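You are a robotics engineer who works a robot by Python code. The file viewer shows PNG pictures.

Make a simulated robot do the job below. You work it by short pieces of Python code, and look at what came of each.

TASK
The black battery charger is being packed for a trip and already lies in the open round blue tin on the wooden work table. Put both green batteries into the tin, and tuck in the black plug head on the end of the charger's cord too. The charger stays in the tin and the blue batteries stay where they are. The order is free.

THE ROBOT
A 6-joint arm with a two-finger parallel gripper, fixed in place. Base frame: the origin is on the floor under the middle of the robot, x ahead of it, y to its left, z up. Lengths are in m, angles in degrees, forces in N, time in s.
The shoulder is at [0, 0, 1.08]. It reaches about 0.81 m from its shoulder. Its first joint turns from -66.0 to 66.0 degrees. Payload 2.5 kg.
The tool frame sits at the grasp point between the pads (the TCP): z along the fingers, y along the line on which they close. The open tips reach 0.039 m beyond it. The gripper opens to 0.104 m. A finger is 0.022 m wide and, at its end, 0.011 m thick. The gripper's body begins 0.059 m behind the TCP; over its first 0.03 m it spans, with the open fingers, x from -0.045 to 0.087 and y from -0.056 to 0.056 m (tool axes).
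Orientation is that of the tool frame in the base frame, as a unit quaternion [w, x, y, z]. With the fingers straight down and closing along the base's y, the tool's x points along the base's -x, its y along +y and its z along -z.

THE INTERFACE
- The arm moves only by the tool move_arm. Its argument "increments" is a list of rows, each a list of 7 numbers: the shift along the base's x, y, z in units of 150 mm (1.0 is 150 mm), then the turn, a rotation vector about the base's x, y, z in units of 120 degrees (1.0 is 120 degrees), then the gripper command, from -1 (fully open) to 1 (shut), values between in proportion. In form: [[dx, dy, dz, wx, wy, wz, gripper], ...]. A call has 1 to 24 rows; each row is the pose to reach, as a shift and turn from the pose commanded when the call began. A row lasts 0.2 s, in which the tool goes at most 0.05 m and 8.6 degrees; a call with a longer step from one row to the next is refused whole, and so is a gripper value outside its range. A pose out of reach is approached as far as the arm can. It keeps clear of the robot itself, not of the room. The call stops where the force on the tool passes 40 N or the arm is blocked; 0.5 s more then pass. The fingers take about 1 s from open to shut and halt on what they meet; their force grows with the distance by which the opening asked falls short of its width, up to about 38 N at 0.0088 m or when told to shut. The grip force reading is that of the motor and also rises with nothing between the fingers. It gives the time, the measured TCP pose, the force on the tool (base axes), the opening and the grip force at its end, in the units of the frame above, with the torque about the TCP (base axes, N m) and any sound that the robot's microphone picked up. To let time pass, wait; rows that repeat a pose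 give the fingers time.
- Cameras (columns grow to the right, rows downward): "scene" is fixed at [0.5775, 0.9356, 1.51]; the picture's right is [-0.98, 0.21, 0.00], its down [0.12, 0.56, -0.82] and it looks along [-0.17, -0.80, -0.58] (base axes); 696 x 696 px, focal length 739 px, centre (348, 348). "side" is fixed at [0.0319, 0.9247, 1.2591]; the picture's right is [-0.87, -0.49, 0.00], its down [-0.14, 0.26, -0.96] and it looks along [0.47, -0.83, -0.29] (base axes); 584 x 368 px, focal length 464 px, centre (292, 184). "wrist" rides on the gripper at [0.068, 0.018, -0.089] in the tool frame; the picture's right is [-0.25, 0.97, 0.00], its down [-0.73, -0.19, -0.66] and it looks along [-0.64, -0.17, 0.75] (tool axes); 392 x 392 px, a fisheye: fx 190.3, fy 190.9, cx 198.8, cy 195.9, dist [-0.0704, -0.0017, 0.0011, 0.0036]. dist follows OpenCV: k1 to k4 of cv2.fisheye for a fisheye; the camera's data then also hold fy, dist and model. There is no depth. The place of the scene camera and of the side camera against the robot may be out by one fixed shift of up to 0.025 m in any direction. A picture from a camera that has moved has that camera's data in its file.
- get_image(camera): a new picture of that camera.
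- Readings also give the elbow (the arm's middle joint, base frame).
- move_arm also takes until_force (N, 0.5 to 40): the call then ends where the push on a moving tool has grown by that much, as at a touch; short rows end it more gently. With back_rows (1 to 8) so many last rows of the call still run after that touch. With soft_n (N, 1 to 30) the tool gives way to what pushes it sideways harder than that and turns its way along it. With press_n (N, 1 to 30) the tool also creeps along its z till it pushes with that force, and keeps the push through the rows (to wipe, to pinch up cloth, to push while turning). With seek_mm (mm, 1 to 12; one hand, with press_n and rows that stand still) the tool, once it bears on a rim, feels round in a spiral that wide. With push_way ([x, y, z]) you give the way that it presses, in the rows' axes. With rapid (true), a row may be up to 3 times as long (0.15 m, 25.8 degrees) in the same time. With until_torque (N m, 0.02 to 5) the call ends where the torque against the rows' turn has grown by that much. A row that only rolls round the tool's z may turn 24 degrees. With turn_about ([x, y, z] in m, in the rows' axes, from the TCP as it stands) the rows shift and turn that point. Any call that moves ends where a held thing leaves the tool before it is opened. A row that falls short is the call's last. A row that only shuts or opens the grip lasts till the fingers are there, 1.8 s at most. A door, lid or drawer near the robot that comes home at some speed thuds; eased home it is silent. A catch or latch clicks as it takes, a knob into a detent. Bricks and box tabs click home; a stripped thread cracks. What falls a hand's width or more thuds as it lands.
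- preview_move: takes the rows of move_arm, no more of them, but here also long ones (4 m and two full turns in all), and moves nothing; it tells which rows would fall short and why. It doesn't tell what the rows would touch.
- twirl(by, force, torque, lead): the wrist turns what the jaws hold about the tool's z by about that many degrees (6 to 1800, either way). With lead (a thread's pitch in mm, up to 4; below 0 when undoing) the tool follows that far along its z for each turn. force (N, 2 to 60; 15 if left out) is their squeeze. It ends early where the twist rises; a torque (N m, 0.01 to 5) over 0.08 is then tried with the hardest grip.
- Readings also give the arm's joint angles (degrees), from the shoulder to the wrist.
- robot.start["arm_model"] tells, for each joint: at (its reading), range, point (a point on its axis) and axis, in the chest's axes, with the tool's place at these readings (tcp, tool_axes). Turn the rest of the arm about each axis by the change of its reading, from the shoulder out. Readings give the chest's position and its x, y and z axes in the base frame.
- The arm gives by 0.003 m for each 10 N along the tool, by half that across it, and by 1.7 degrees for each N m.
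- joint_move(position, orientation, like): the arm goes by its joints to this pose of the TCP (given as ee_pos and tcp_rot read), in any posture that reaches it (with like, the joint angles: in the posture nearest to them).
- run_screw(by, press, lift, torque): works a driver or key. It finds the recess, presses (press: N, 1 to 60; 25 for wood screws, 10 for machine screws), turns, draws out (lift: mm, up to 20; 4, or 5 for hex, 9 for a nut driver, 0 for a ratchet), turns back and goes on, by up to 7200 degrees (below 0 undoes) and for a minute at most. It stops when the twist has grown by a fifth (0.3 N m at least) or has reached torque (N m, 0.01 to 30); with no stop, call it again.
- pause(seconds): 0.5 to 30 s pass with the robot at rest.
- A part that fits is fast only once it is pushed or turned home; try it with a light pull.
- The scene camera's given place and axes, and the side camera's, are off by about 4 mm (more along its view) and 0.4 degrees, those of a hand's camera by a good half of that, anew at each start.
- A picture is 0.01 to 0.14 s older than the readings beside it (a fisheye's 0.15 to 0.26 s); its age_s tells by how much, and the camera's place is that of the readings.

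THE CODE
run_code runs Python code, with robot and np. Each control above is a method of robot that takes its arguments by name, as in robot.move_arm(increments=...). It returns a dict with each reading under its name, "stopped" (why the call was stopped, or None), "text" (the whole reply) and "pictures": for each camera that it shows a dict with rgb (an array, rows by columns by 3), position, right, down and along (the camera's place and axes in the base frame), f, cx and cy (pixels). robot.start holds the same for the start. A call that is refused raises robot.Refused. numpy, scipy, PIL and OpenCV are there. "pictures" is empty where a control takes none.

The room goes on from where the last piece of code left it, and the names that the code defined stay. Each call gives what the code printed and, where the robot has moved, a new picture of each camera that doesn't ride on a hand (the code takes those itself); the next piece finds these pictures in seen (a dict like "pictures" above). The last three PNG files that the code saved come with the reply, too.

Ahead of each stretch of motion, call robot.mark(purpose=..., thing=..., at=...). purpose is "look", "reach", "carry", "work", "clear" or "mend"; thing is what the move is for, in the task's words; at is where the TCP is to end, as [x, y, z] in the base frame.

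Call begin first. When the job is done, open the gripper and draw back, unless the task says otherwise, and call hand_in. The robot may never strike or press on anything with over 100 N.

Request:
begin()

```text
The code runs in /workdir/runs/start0.
clock: 0.0
ee_pos: [0.2209, 0.2789, 1.2302]
tcp_rot: [-0.001, 0.0, 1.0, 0.001]
force: [0.6, 0.2, 0.4]
moment: [0.01, 0.0, -0.01]
opening: 0.1041
gripper_force: 0.0
joint angles: [-51.5, 10.5, 0.0, 76.9, -36.9, 113.0, 14.4]
elbow: [0.0524, 0.0672, 1.401]
chest position: [0.0003, 0.0004, 1.0803]
chest axes: [[1.0, -0.0002, 0.0], [0.0002, 1.0, 0.0], [0.0, 0.0, 1.0]]
at 0 s; pictures: scene, side
```

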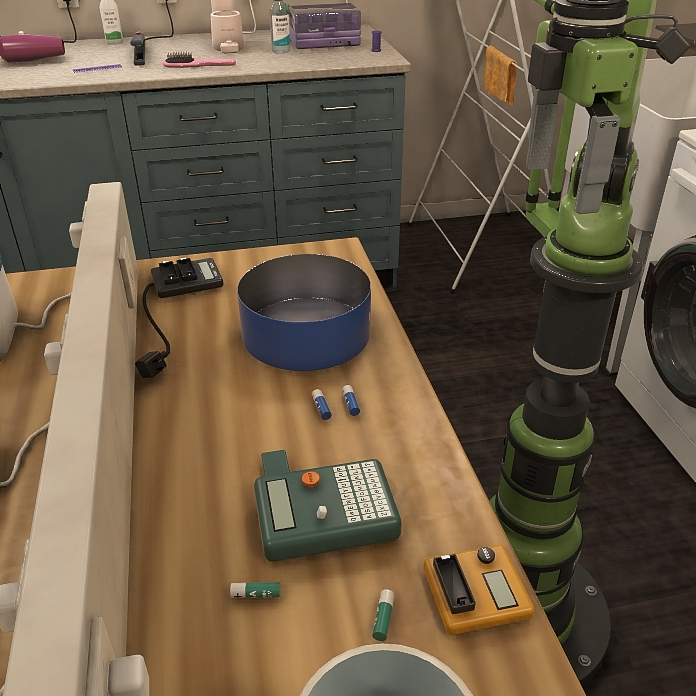

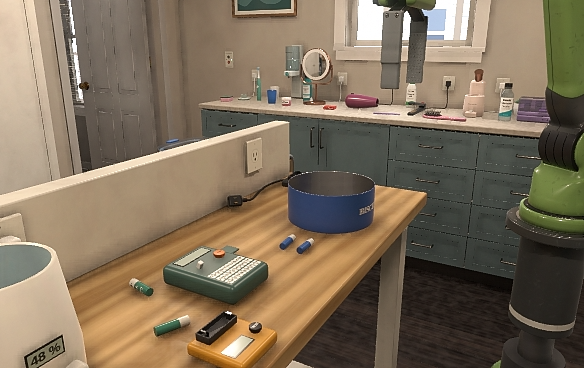

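```python
from PIL import Image
import cv2
print(robot.start.keys())
print(robot.start['text'])
print(robot.start['arm_model'])
P=robot.start['pictures']
for k,v in P.items():
    print(k,{a:b for a,b in v.items() if a!='rgb'})
def crop(p,box,s,name):
    im=Image.fromarray(p['rgb']).crop(box); im=im.resize((im.width*s,im.height*s),Image.LANCZOS); im.save(name)
crop(P['scene'],(120,230,400,440),4,'a.png')
crop(P['side'],(200,140,440,280),5,'b.png')
r=robot.get_image(camera='wrist')
print(r['text'])
W=r['pictures']['wrist']
print({a:b for a,b in W.items() if a!='rgb'})
crop(W,(0,0,392,392),3,'c.png')
```

```text
dict_keys(['stopped', 'text', 'clock', 'ee_pos', 'tcp_rot', 'force', 'moment', 'opening', 'gripper_force', 'joint angles', 'elbow', 'chest position', 'chest axes', 'pictures', 'arm_model'])
clock: 0.0
ee_pos: [0.2209, 0.2789, 1.2302]
tcp_rot: [-0.001, 0.0, 1.0, 0.001]
force: [0.6, 0.2, 0.4]
moment: [0.01, 0.0, -0.01]
opening: 0.1041
gripper_force: 0.0
joint angles: [-51.5, 10.5, 0.0, 76.9, -36.9, 113.0, 14.4]
elbow: [0.0524, 0.0672, 1.401]
chest position: [0.0003, 0.0004, 1.0803]
chest axes: [[1.0, -0.0002, 0.0], [0.0002, 1.0, 0.0], [0.0, 0.0, 1.0]]
{'at': [-51.48, 10.49, 0.0, 76.93, -36.93, 113.03, 14.42], 'range': [[-64.0, 64.0], [-84.0, 118.0], [0.0, 0.0], [2.0, 147.0], [-164.0, 164.0], [-164.0, 164.0], [-172.0, 172.0]], 'point': [[0.0, 0.0, -0.115], [0.0, 0.0, 0.0], [0.0112, 0.0141, 0.0973], [0.0542, 0.0681, 0.3195], [0.1072, 0.1346, 0.3507], [0.2214, 0.2781, 0.359], [0.2214, 0.2783, 0.295]], 'axis': [[0.0, 0.0, -1.0], [-0.7823, 0.6229, 0.0], [0.0, 0.0, 0.0], [-0.7823, 0.6229, 0.0], [0.6222, 0.7816, 0.045], [-0.2158, 0.8404, -0.4972], [-0.0011, 0.0032, -1.0]], 'slides': [False, False, False, False, False, False, False], 'tcp': [0.2212, 0.2788, 0.1505], 'tool_axes':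 [[-1.0, 0.0005, 0.0011], [0.0005, 1.0, 0.0032], [-0.0011, 0.0032, -1.0]]}
scene {'position': array([0.5775, 0.9356, 1.51  ]), 'right': array([-0.9777,  0.2101,  0.    ]), 'down': array([ 0.121 ,  0.563 , -0.8176]), 'along': array([-0.1718, -0.7993, -0.5758]), 'f': 738.6, 'cx': 348.0, 'cy': 348.0, 'age_s': 0.065}
wrist {'position': array([0.1544, 0.2971, 1.3196]), 'right': array([0.2546, 0.967 , 0.0033]), 'down': array([ 0.7303, -0.1946,  0.6547]), 'along': array([ 0.6338, -0.1643, -0.7559]), 'f': 190.3, 'cx': 198.8, 'cy': 195.9, 'fy': 190.9, 'dist': array([-0.0704, -0.0017,  0.0011,  0.0036]), 'model': 'fisheye', 'age_s': 0.224}
side {'position': array([0.0319, 0.9247, 1.2591]), 'right': array([-0.8702, -0.4927,  0.    ]), 'down': array([-0.1448,  0.2557, -0.9558]), 'along': array([ 0.4709, -0.8318, -0.2939]), 'f': 464.1, 'cx': 292.0, 'cy': 184.0, 'age_s': 0.085}
taken
{'position': array([0.1544, 0.2971, 1.3196]), 'right': array([0.2546, 0.967 , 0.0033]), 'down': array([ 0.7303, -0.1946,  0.6547]), 'along': array([ 0.6338, -0.1643, -0.7559]), 'f': 190.3, 'cx': 198.8, 'cy': 195.9, 'fy': 190.9, 'dist': array([-0.0704, -0.0017,  0.0011,  0.0036]), 'model': 'fisheye', 'age_s': 0.224}
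at 0 s; pictures: a.png, b.png, c.png
```

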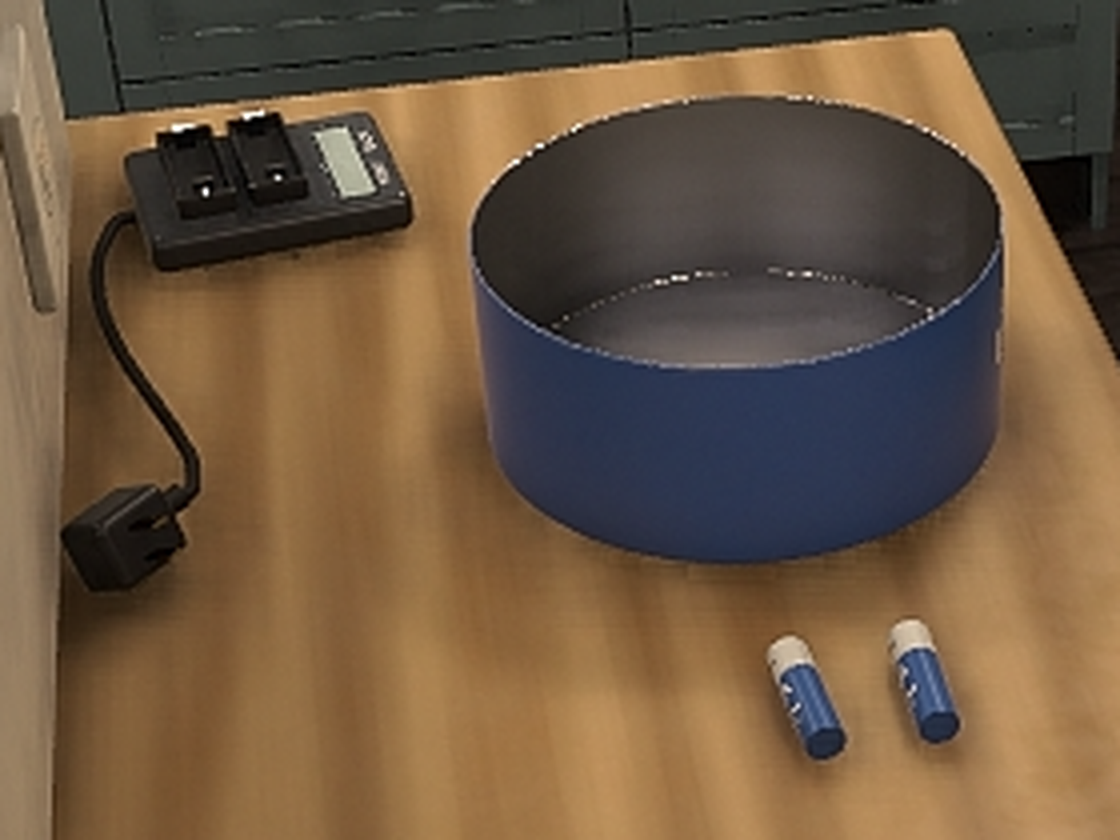

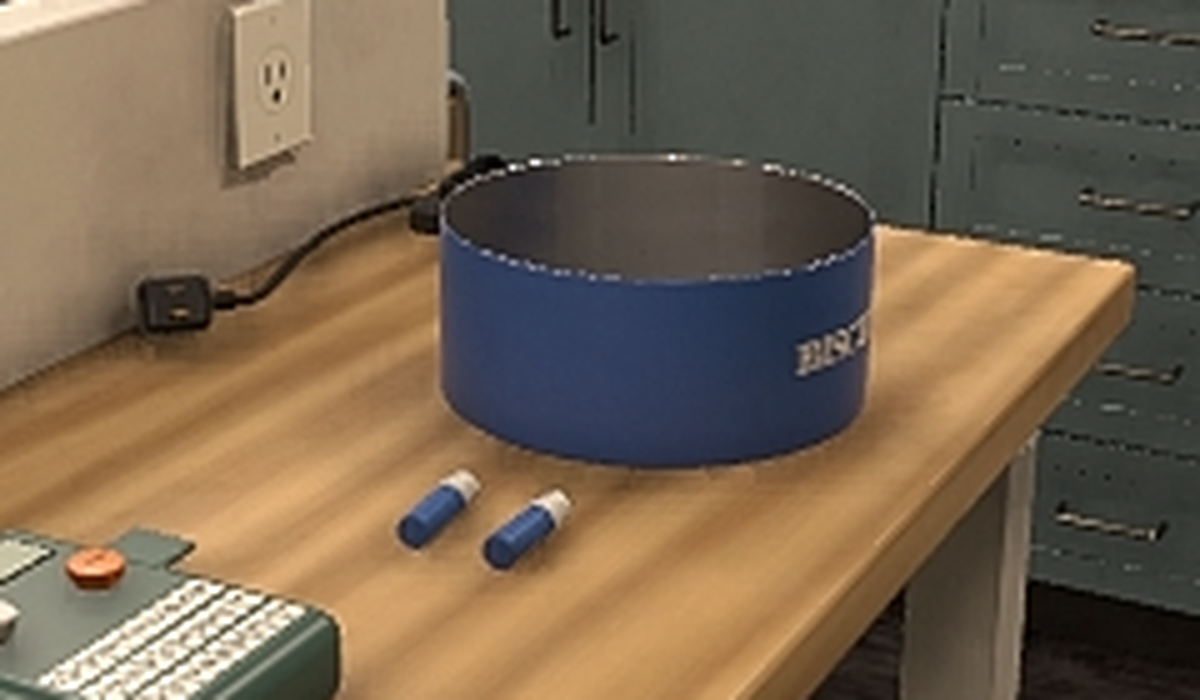

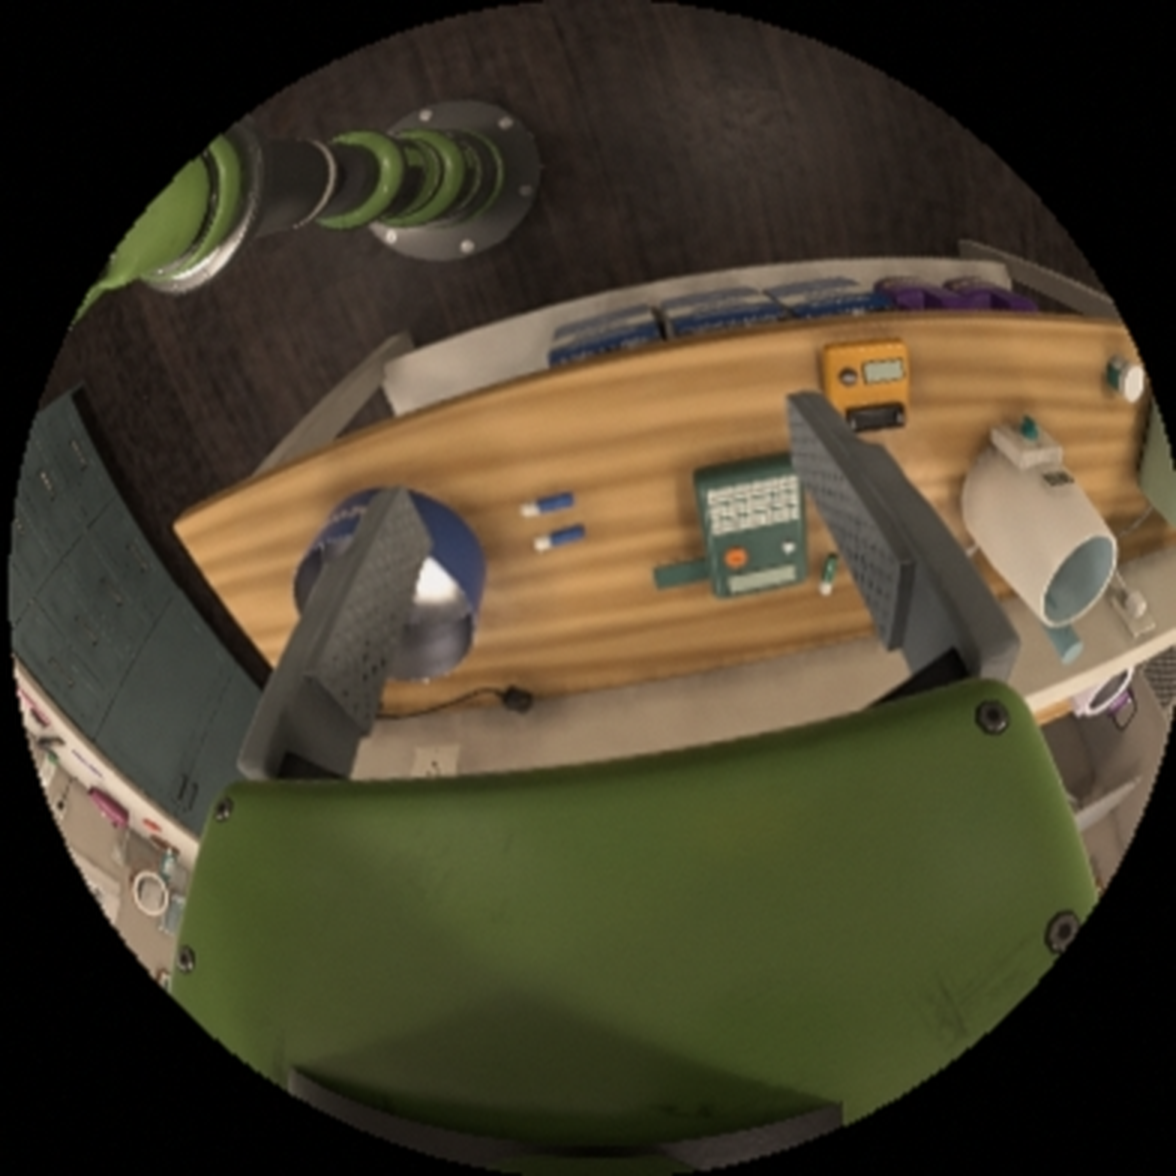

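```python
from PIL import ImageDraw
from scipy.spatial.transform import Rotation as Rot
from scipy.optimize import least_squares
def axes(p):
    R=np.array([p['right'],p['down'],p['along']],float)
    u,s,vt=np.linalg.svd(R); return u@vt
def ray(p,u,v):
    if p.get('model')=='fisheye':
        K=np.array([[p['f'],0,p['cx']],[0,p['fy'],p['cy']],[0,0,1]])
        x=(u-p['cx'])/p['f']; y=(v-p['cy'])/p['fy']; td=np.hypot(x,y); t=td; k=p['dist']
        for _ in range(30):
            t=td/(1+k[0]*t**2+k[1]*t**4+k[2]*t**6+k[3]*t**8)
        d=np.array([x/td*np.sin(t),y/td*np.sin(t),np.cos(t)])
    else:
        d=np.array([(u-p['cx'])/p['f'],(v-p['cy'])/p['f'],1.])
    d=axes(p).T@d
    return np.array(p['position'],float),d/np.linalg.norm(d)
def proj(p,X):
    c=axes(p)@(np.array(X,float)-p['position'])
    if p.get('model')=='fisheye':
        r=np.hypot(c[0],c[1]); t=np.arctan2(r,c[2]); k=p['dist']
        td=t*(1+k[0]*t**2+k[1]*t**4+k[2]*t**6+k[3]*t**8)
        return np.array([p['cx']+p['f']*td*c[0]/r,p['cy']+p['fy']*td*c[1]/r])
    return np.array([p['cx']+p['f']*c[0]/c[2],p['cy']+p['f']*c[1]/c[2]])
def onz(p,u,v,z):
    o,d=ray(p,u,v); return o+d*(z-o[2])/d[2]
def tri(obs):
    A=np.zeros((3,3));b=np.zeros(3)
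    for p,u,v in obs:
        o,d=ray(p,u,v); M=np.eye(3)-np.outer(d,d); A+=M; b+=M@o
    X=np.linalg.solve(A,b)
    return X,[np.round(proj(p,X)-[u,v],1) for p,u,v in obs]
def zoom(p,box,s,name,pts=(),gamma=1.0,step=10,lines=()):
    a=p['rgb']
    if gamma!=1: a=(255*(a/255.)**gamma).astype(np.uint8)
    im=Image.fromarray(a).crop(box); im=im.resize((im.width*s,im.height*s),Image.BICUBIC)
    d=ImageDraw.Draw(im)
    for x in range((box[0]//step+1)*step,box[2],step):
        d.line([((x-box[0])*s,0),((x-box[0])*s,8)],fill=(255,255,0)); d.text(((x-box[0])*s-8,10),str(x),fill=(255,255,0))
        for y in range((box[1]//step+1)*step,box[3],step):
            d.point([((x-box[0])*s,(y-box[1])*s)],fill=(0,255,255))
    for y in range((box[1]//step+1)*step,box[3],step):
        d.line([(0,(y-box[1])*s),(8,(y-box[1])*s)],fill=(255,255,0)); d.text((10,(y-box[1])*s-5),str(y),fill=(255,255,0))
    for X in pts:
        u,v=(proj(p,X)-box[:2])*s
        d.ellipse([u-3,v-3,u+3,v+3],outline=(255,0,0))
    for L in lines:
        q=[tuple((proj(p,X)-box[:2])*s) for X in L]
        d.line(q,fill=(255,0,0))
    im.save(name)
np.set_printoptions(precision=4,suppress=True)
def avg(cam,n=6):
    ps=[robot.get_image(camera=cam)['pictures'][cam] for _ in range(n)]
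    p=dict(ps[-1]); p['rgb']=np.mean([q['rgb'] for q in ps],0).round().astype(np.uint8); return p
S0=avg('scene');D0=avg('side');W0=avg('wrist')
zoom(S0,(210,430,550,660),4,'a.png',step=20)
zoom(D0,(110,220,330,368),6,'b.png')
zoom(W0,(150,100,320,250),8,'c.png')
```

```text
at 0 s; pictures: a.png, b.png, c.png
```

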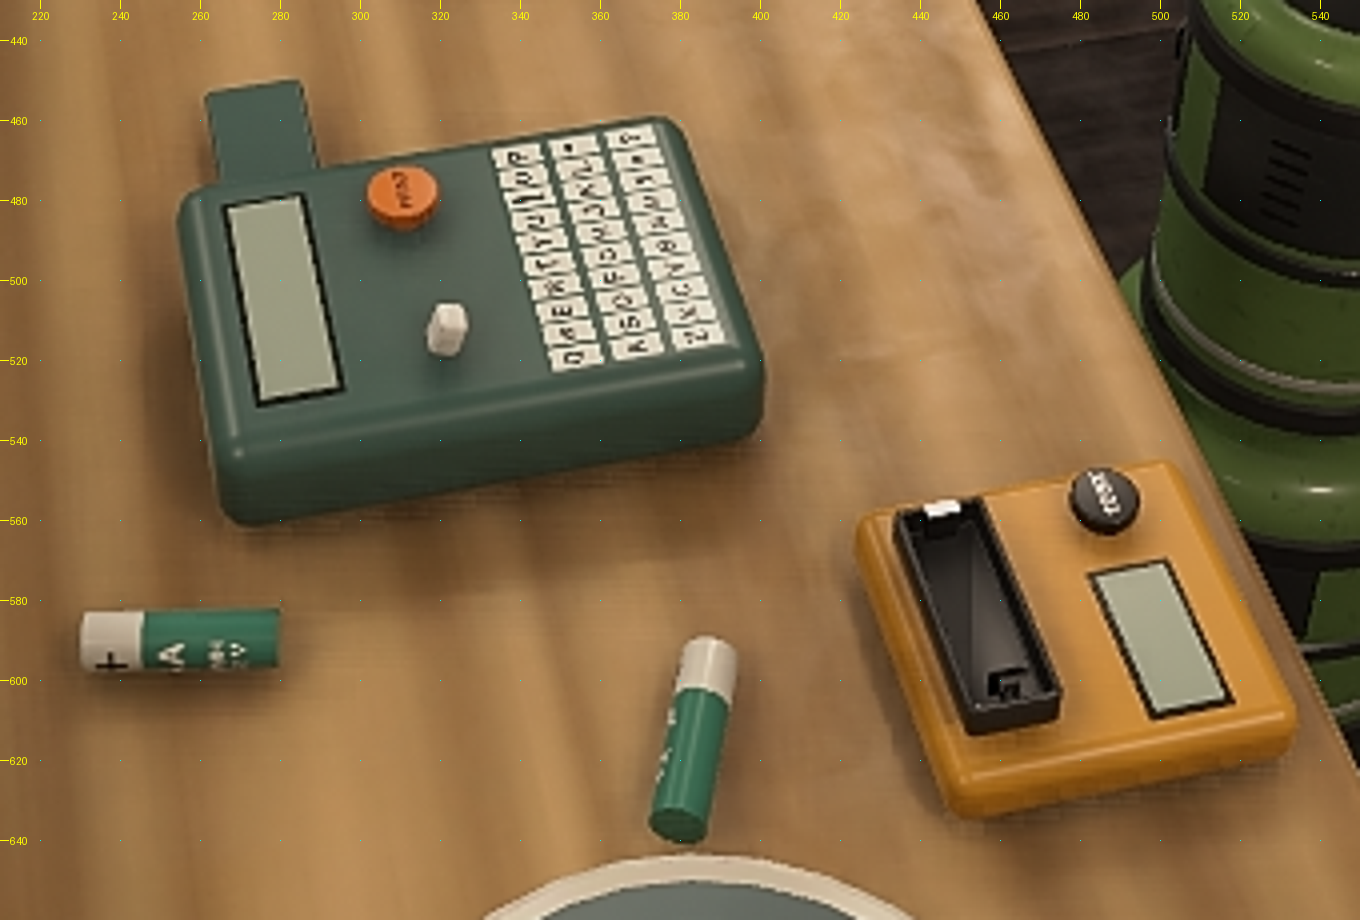

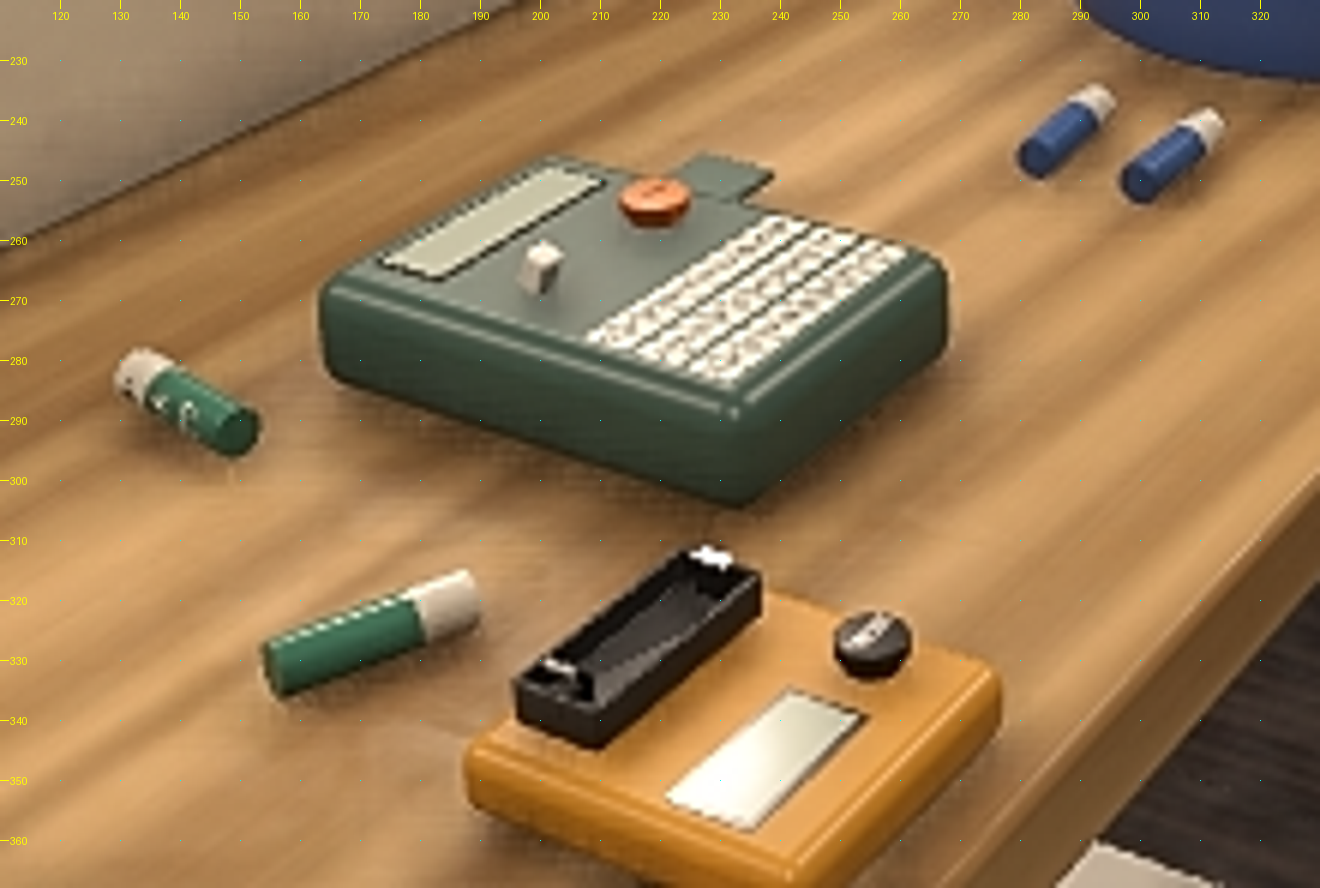

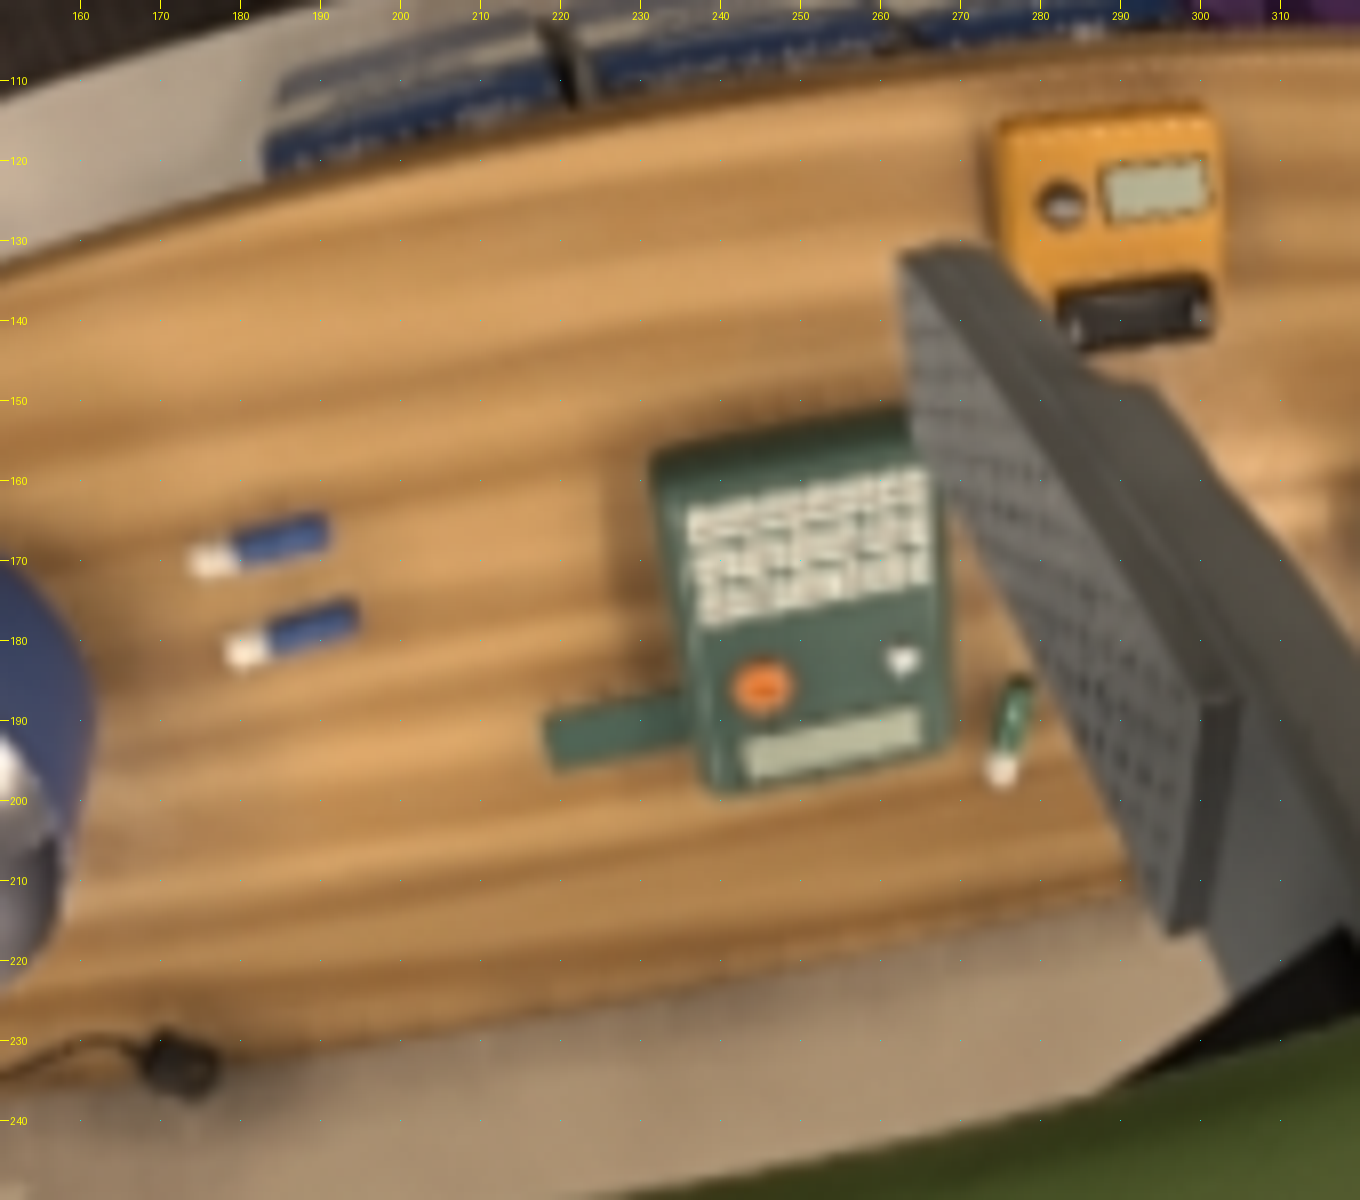

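```python
zoom(S0,(500,0,696,240),5,'a.png')
zoom(D0,(360,0,460,100),10,'b.png')
zoom(S0,(120,245,240,390),9,'c.png',gamma=0.55)
```

```text
at 0 s; pictures: a.png, b.png, c.png
```

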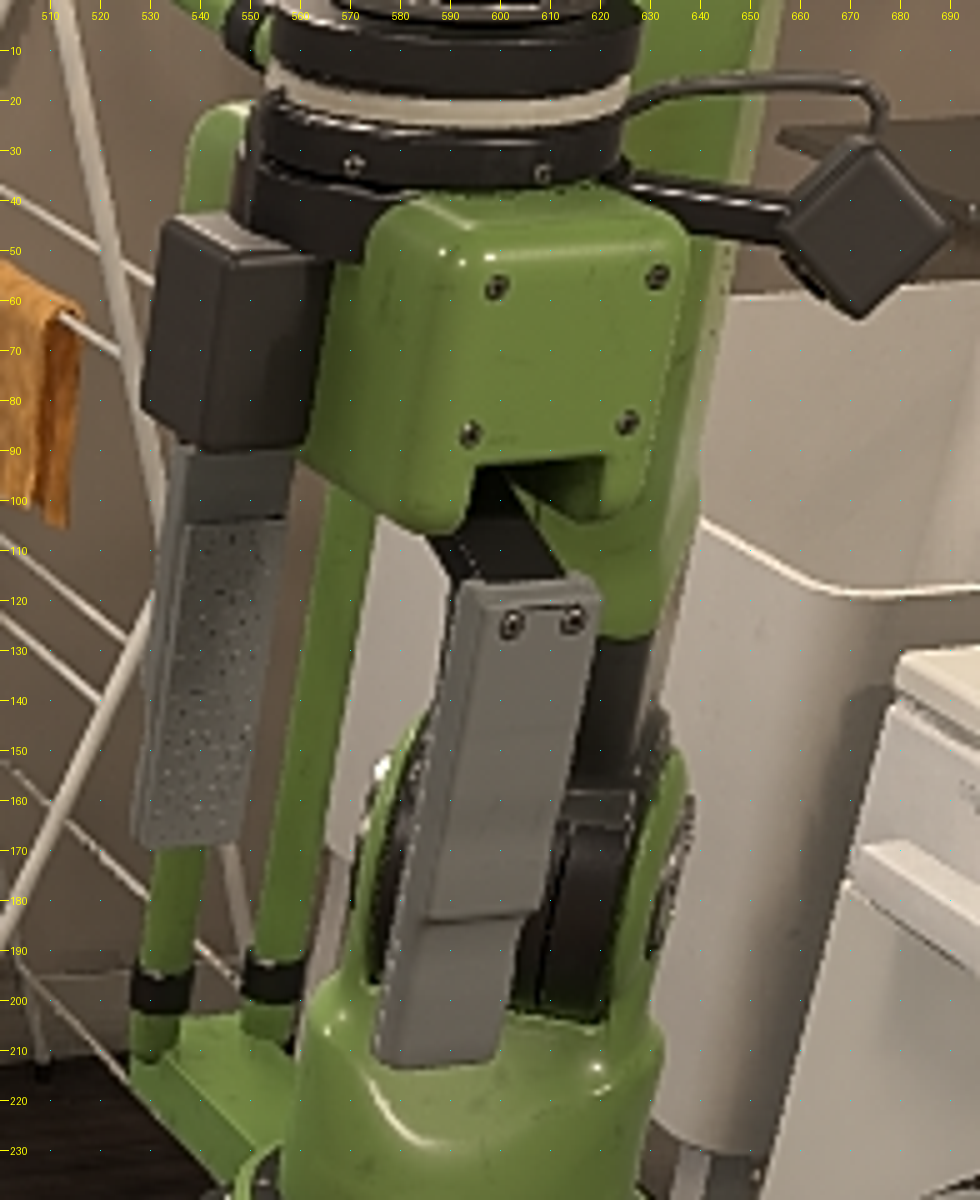

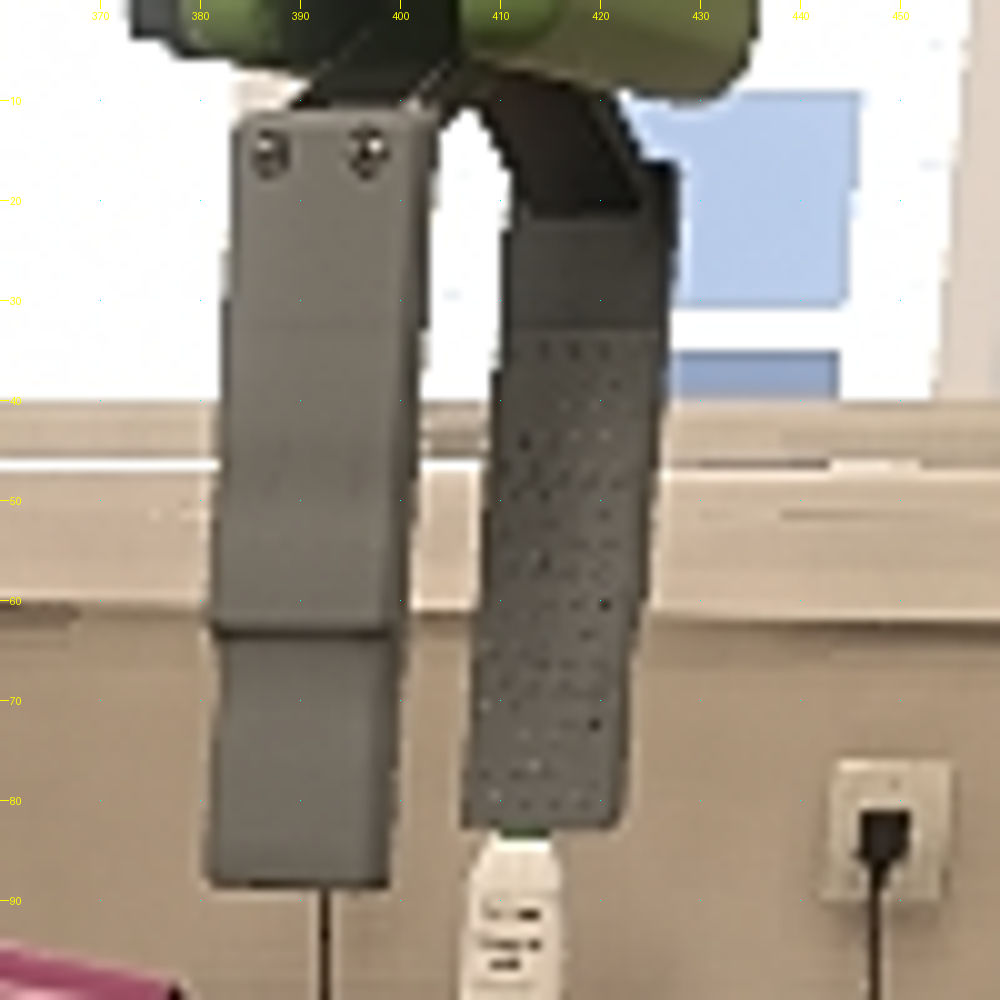

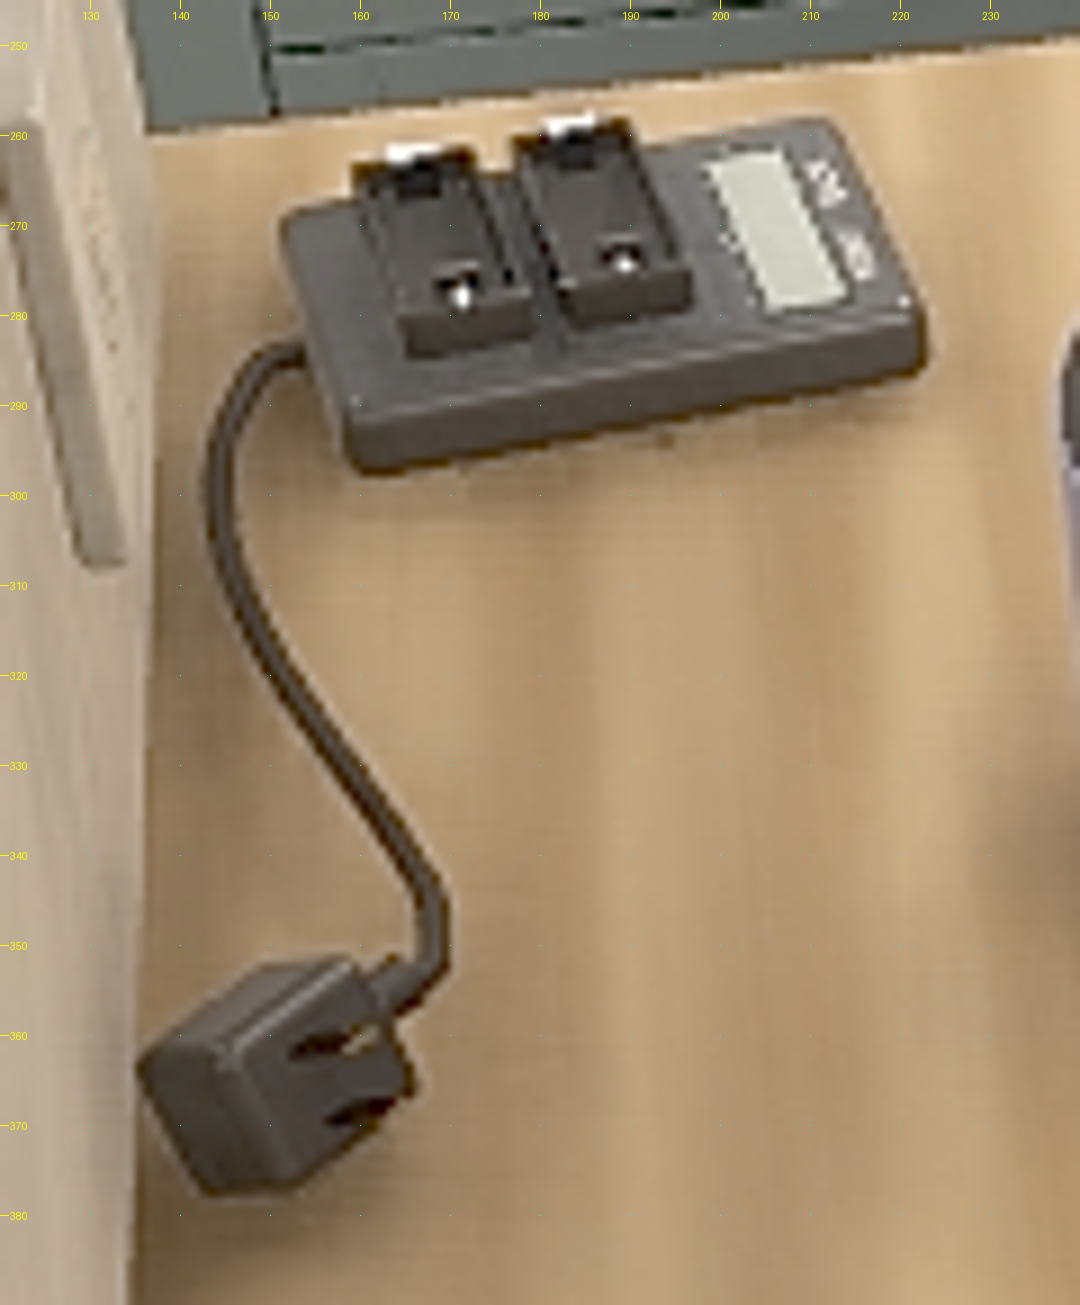

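```python
zoom(S0,(225,225,395,430),6,'a.png')
zoom(D0,(215,110,335,220),10,'b.png',gamma=0.6)
zoom(W0,(45,140,200,270),8,'c.png',gamma=0.8)
```

```text
at 0 s; pictures: a.png, b.png, c.png
```

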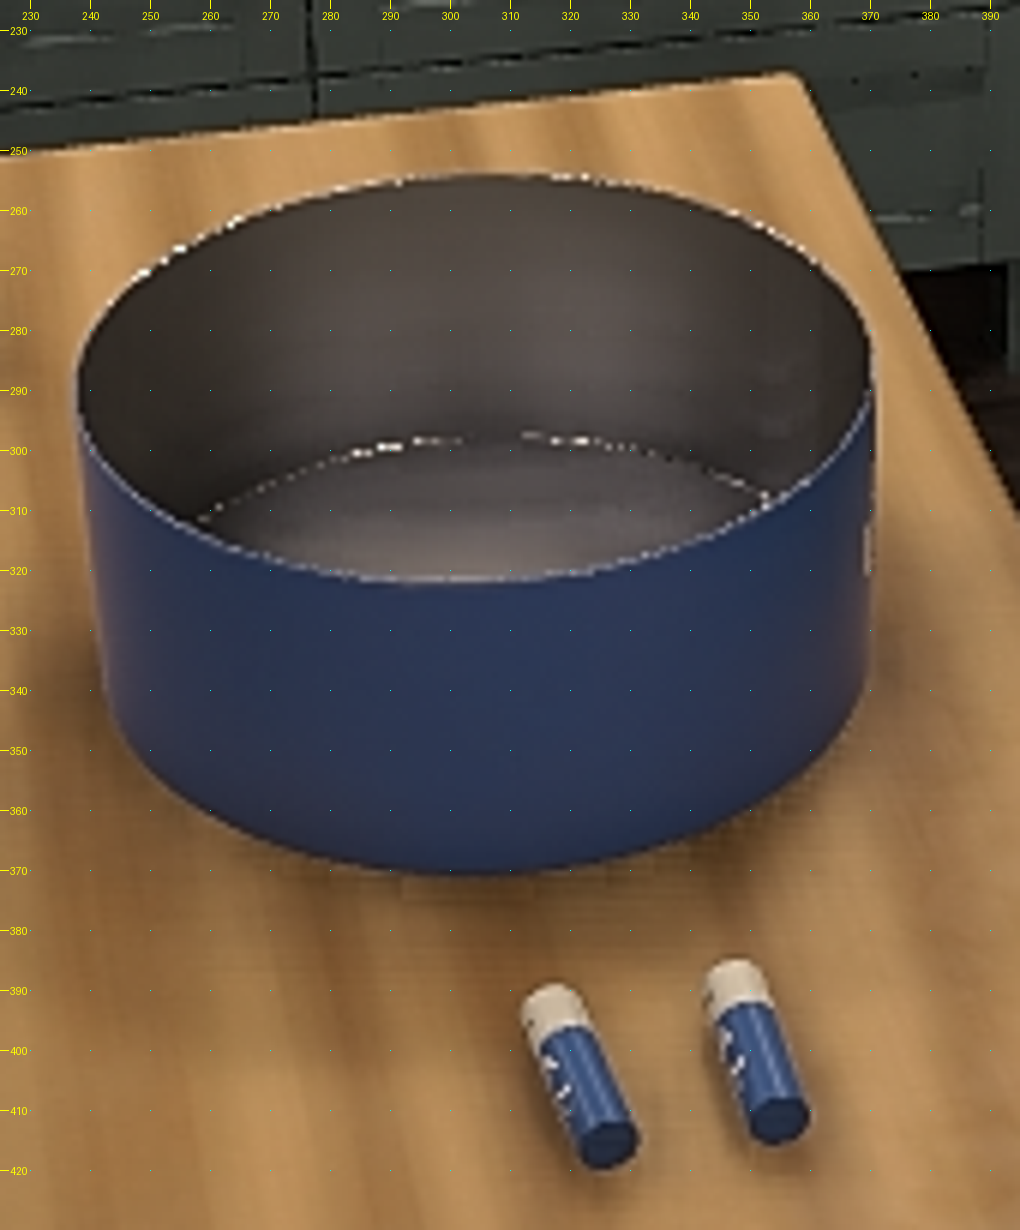

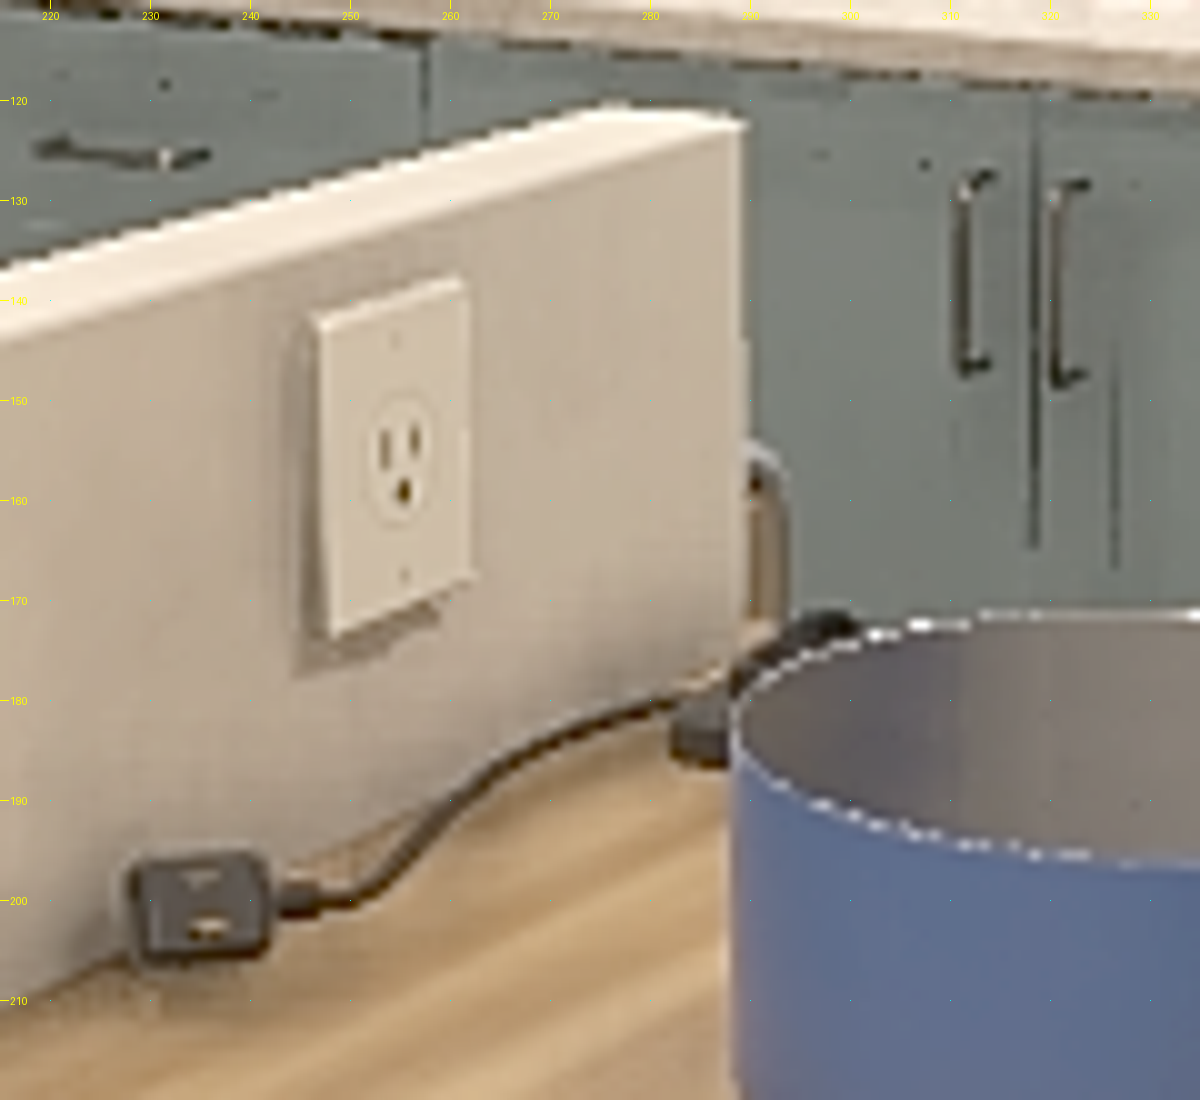

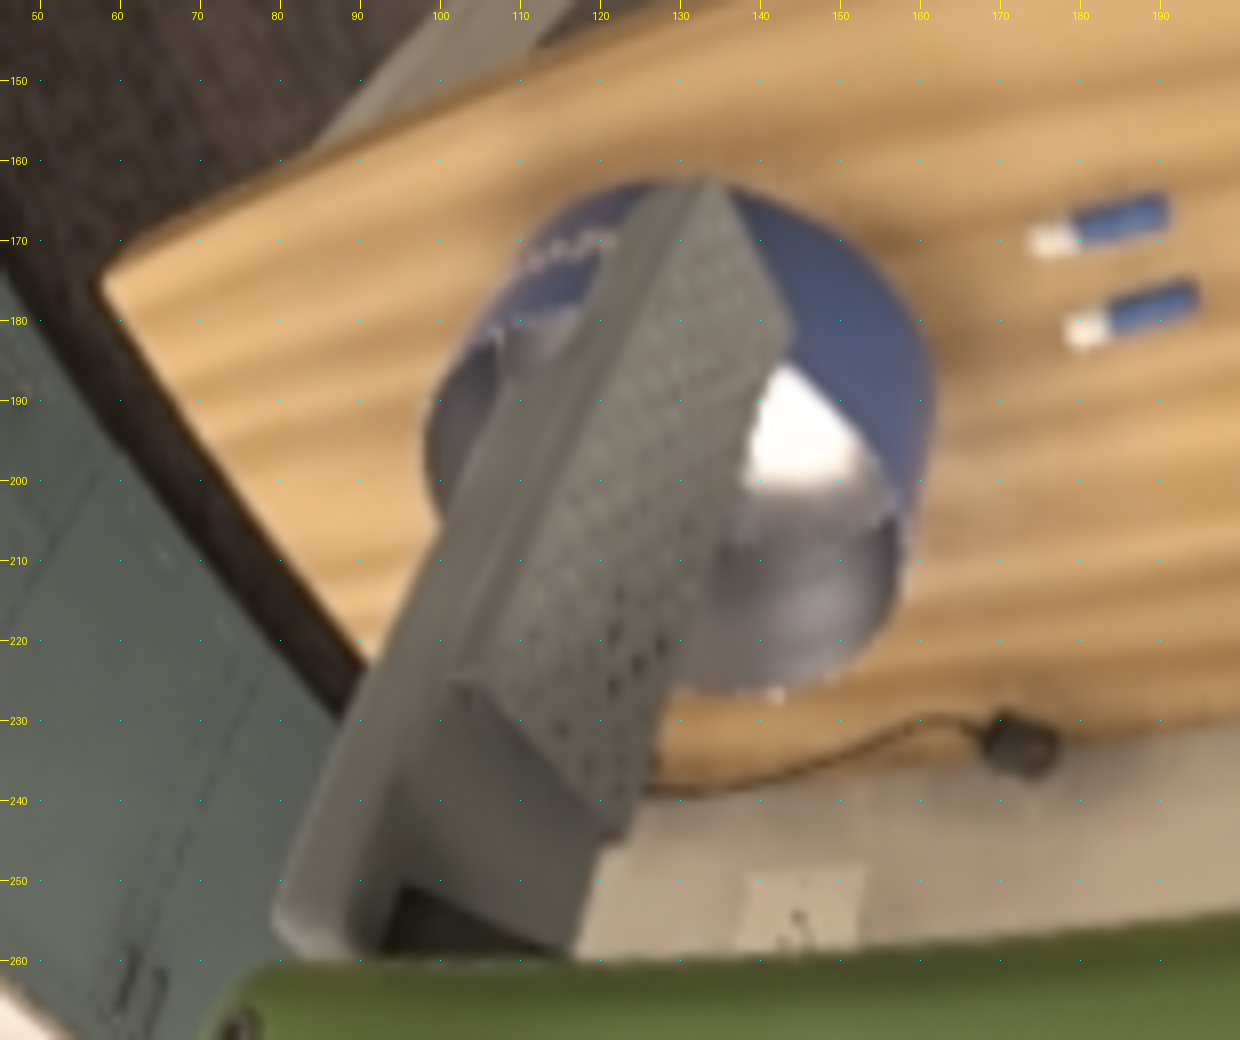

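```python
cams={'S':S0,'D':D0,'W0':W0}
feat={
'orange':{'S':(310.7,478.0),'D':(219.2,252.5),'W0':(245.3,186.2)},
'white':{'S':(322,509),'D':(200.3,262.3),'W0':(263,182.7)},
'test':{'S':(486.3,553.5),'D':(255.3,325.7),'W0':(283,125.8)},
'tdisp':{'S':(500,589.5),'D':(237.8,346.5),'W0':(294.5,123.6)},
'ldisp':{'S':(280.7,504.3),'D':(192.5,256.8),'W0':(254,192.9)},
'corner':{'S':(357.5,237),'D':(427,193),'W0':(57.7,175.3)},
'b1':{'S':(326.3,415.8),'D':(282.3,246.8),'W0':(194.3,176.8)},
'b2':{'S':(354.7,411.7),'D':(299.7,250.7),'W0':(190.7,166.2)},
'gA':{'S':(279.8,589.5),'D':(149.5,292.3),'W0':(277.5,185.5)},
'gB':{'S':(379.3,636.3),'D':(155.8,331.8)},
't1':{'S':(261.3,453.2),'D':(227,245.5),'W0':(219.2,196.6)},
't2':{'S':(285,449.7),'D':(239,248.7),'W0':(217.7,189)},
'plug':{'S':(150,365),'D':(235,200.7),'W0':(172.5,233)},
}
def Rq(q): return Rot.from_quat([q[1],q[2],q[3],q[0]])
T0=np.array(robot.start['ee_pos']);R0=Rq(robot.start['tcp_rot'])
known=[(T0+R0.apply([0,-.052,.039]),{'S':(538,169),'D':(414.2,83)}),(T0+R0.apply([0,.063,.039]),{'S':(588.5,213),'D':(389.5,88.7)})]
def adj(p,dp,dr,local=False):
    q=dict(p); A=axes(p)
    q['position']=np.array(p['position'])+(A.T@dp if local else dp)
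    B=Rot.from_rotvec(dr).as_matrix()@A
    q['right'],q['down'],q['along']=B; return q
def fixed(x,k,p):
    if k[0]=='S': return adj(p,x[0:3]+x[3:6],x[6:9])
    if k[0]=='D': return adj(p,x[0:3]+x[9:12],x[12:15])
    return adj(p,x[15:18],x[18:21],True)
def bundle(ind=0.005):
    names=list(feat)
    x0=np.r_[np.zeros(21),np.concatenate([tri([(cams[k],*uv) for k,uv in feat[n].items()])[0] for n in names])]
    sig=np.r_[[.015]*3,[ind]*3,[.005]*3,[ind]*3,[.005]*3,[.002]*3,[.003]*3]
    def res(x):
        C={k:fixed(x,k,p) for k,p in cams.items()}
        r=[x[:21]/sig]
        for i,n in enumerate(names):
            for k,uv in feat[n].items(): r.append((proj(C[k],x[21+3*i:24+3*i])-uv)/0.6)
        for X,o in known:
            for k,uv in o.items(): r.append((proj(C[k],X)-uv)/1.0)
        return np.concatenate(r)
    s=least_squares(res,x0,x_scale=0.01)
    print('rms',np.sqrt(np.mean(s.fun**2)),'max',np.abs(s.fun).max()); print(s.x[:21].reshape(-1,3))
    cov=np.linalg.inv(s.jac.T@s.jac); sd=np.sqrt(np.diag(cov))
    for i,n in enumerate(names): print(n,s.x[21+3*i:24+3*i],sd[21+3*i:24+3*i])
    return s.x[:21]
cal=bundle(0.015)
cal=bundle()
```

```text
rms 0.3483747057638521 max 1.2407519443794968
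[[ 0.003  -0.008  -0.0096]
 [ 0.0002 -0.0042 -0.0067]
 [ 0.0044 -0.0009 -0.0043]
 [ 0.0028 -0.0038 -0.0029]
 [-0.0019 -0.0022  0.003 ]
 [ 0.001  -0.0012 -0.0022]
 [-0.0009 -0.0009  0.0016]]
orange [0.4987 0.346  0.9043] [0.0037 0.0021 0.0041]
white [0.4956 0.3979 0.9094] [0.0037 0.0022 0.0041]
test [0.3404 0.4732 0.8881] [0.002  0.0027 0.0043]
tdisp [0.3405 0.5124 0.8811] [0.002  0.003  0.0044]
ldisp [0.536  0.3712 0.8979] [0.0042 0.0022 0.0043]
corner [ 0.3008 -0.2845  0.8653] [0.0022 0.0086 0.0052]
b1 [0.4552 0.2078 0.8703] [0.0032 0.0025 0.0045]
b2 [0.4176 0.2077 0.8704] [0.0027 0.0025 0.0044]
gA [0.5507 0.4575 0.8697] [0.0044 0.0027 0.0047]
gB [0.4662 0.5287 0.8688] [0.0035 0.0033 0.0047]
t1 [0.5456 0.2632 0.8743] [0.0042 0.0024 0.0045]
t2 [0.5167 0.2638 0.8744] [0.0039 0.0023 0.0045]
plug [0.6757 0.0601 0.8806] [0.0058 0.0043 0.0047]
rms 0.3563340154410457 max 1.2598311871162575
[[ 0.0046 -0.0092 -0.0129]
 [ 0.0001 -0.0007 -0.0019]
 [ 0.0048 -0.001  -0.0045]
 [ 0.0004 -0.0003  0.0005]
 [-0.002  -0.0019  0.0029]
 [ 0.001  -0.0011 -0.0024]
 [-0.0008 -0.0009  0.0016]]
orange [0.4998 0.3461 0.9032] [0.0027 0.002  0.0031]
white [0.4967 0.3982 0.9083] [0.0027 0.002  0.0031]
test [0.3409 0.4739 0.8869] [0.0016 0.0022 0.0031]
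tdisp [0.341  0.5132 0.8798] [0.0017 0.0024 0.0031]
ldisp [0.5373 0.3714 0.8967] [0.003  0.0021 0.0032]
corner [ 0.3012 -0.2861  0.8642] [0.0021 0.0081 0.0048]
b1 [0.4562 0.2076 0.8691] [0.0024 0.0025 0.0035]
b2 [0.4184 0.2074 0.8692] [0.0021 0.0024 0.0034]
gA [0.5521 0.4581 0.8684] [0.0032 0.0024 0.0035]
gB [0.4673 0.5295 0.8675] [0.0025 0.0027 0.0034]
t1 [0.5469 0.2631 0.8731] [0.0031 0.0024 0.0035]
t2 [0.5179 0.2637 0.8732] [0.0029 0.0023 0.0035]
plug [0.6775 0.0593 0.8794] [0.0044 0.0041 0.0039]
at 0 s; pictures: none, as the robot has not moved
```

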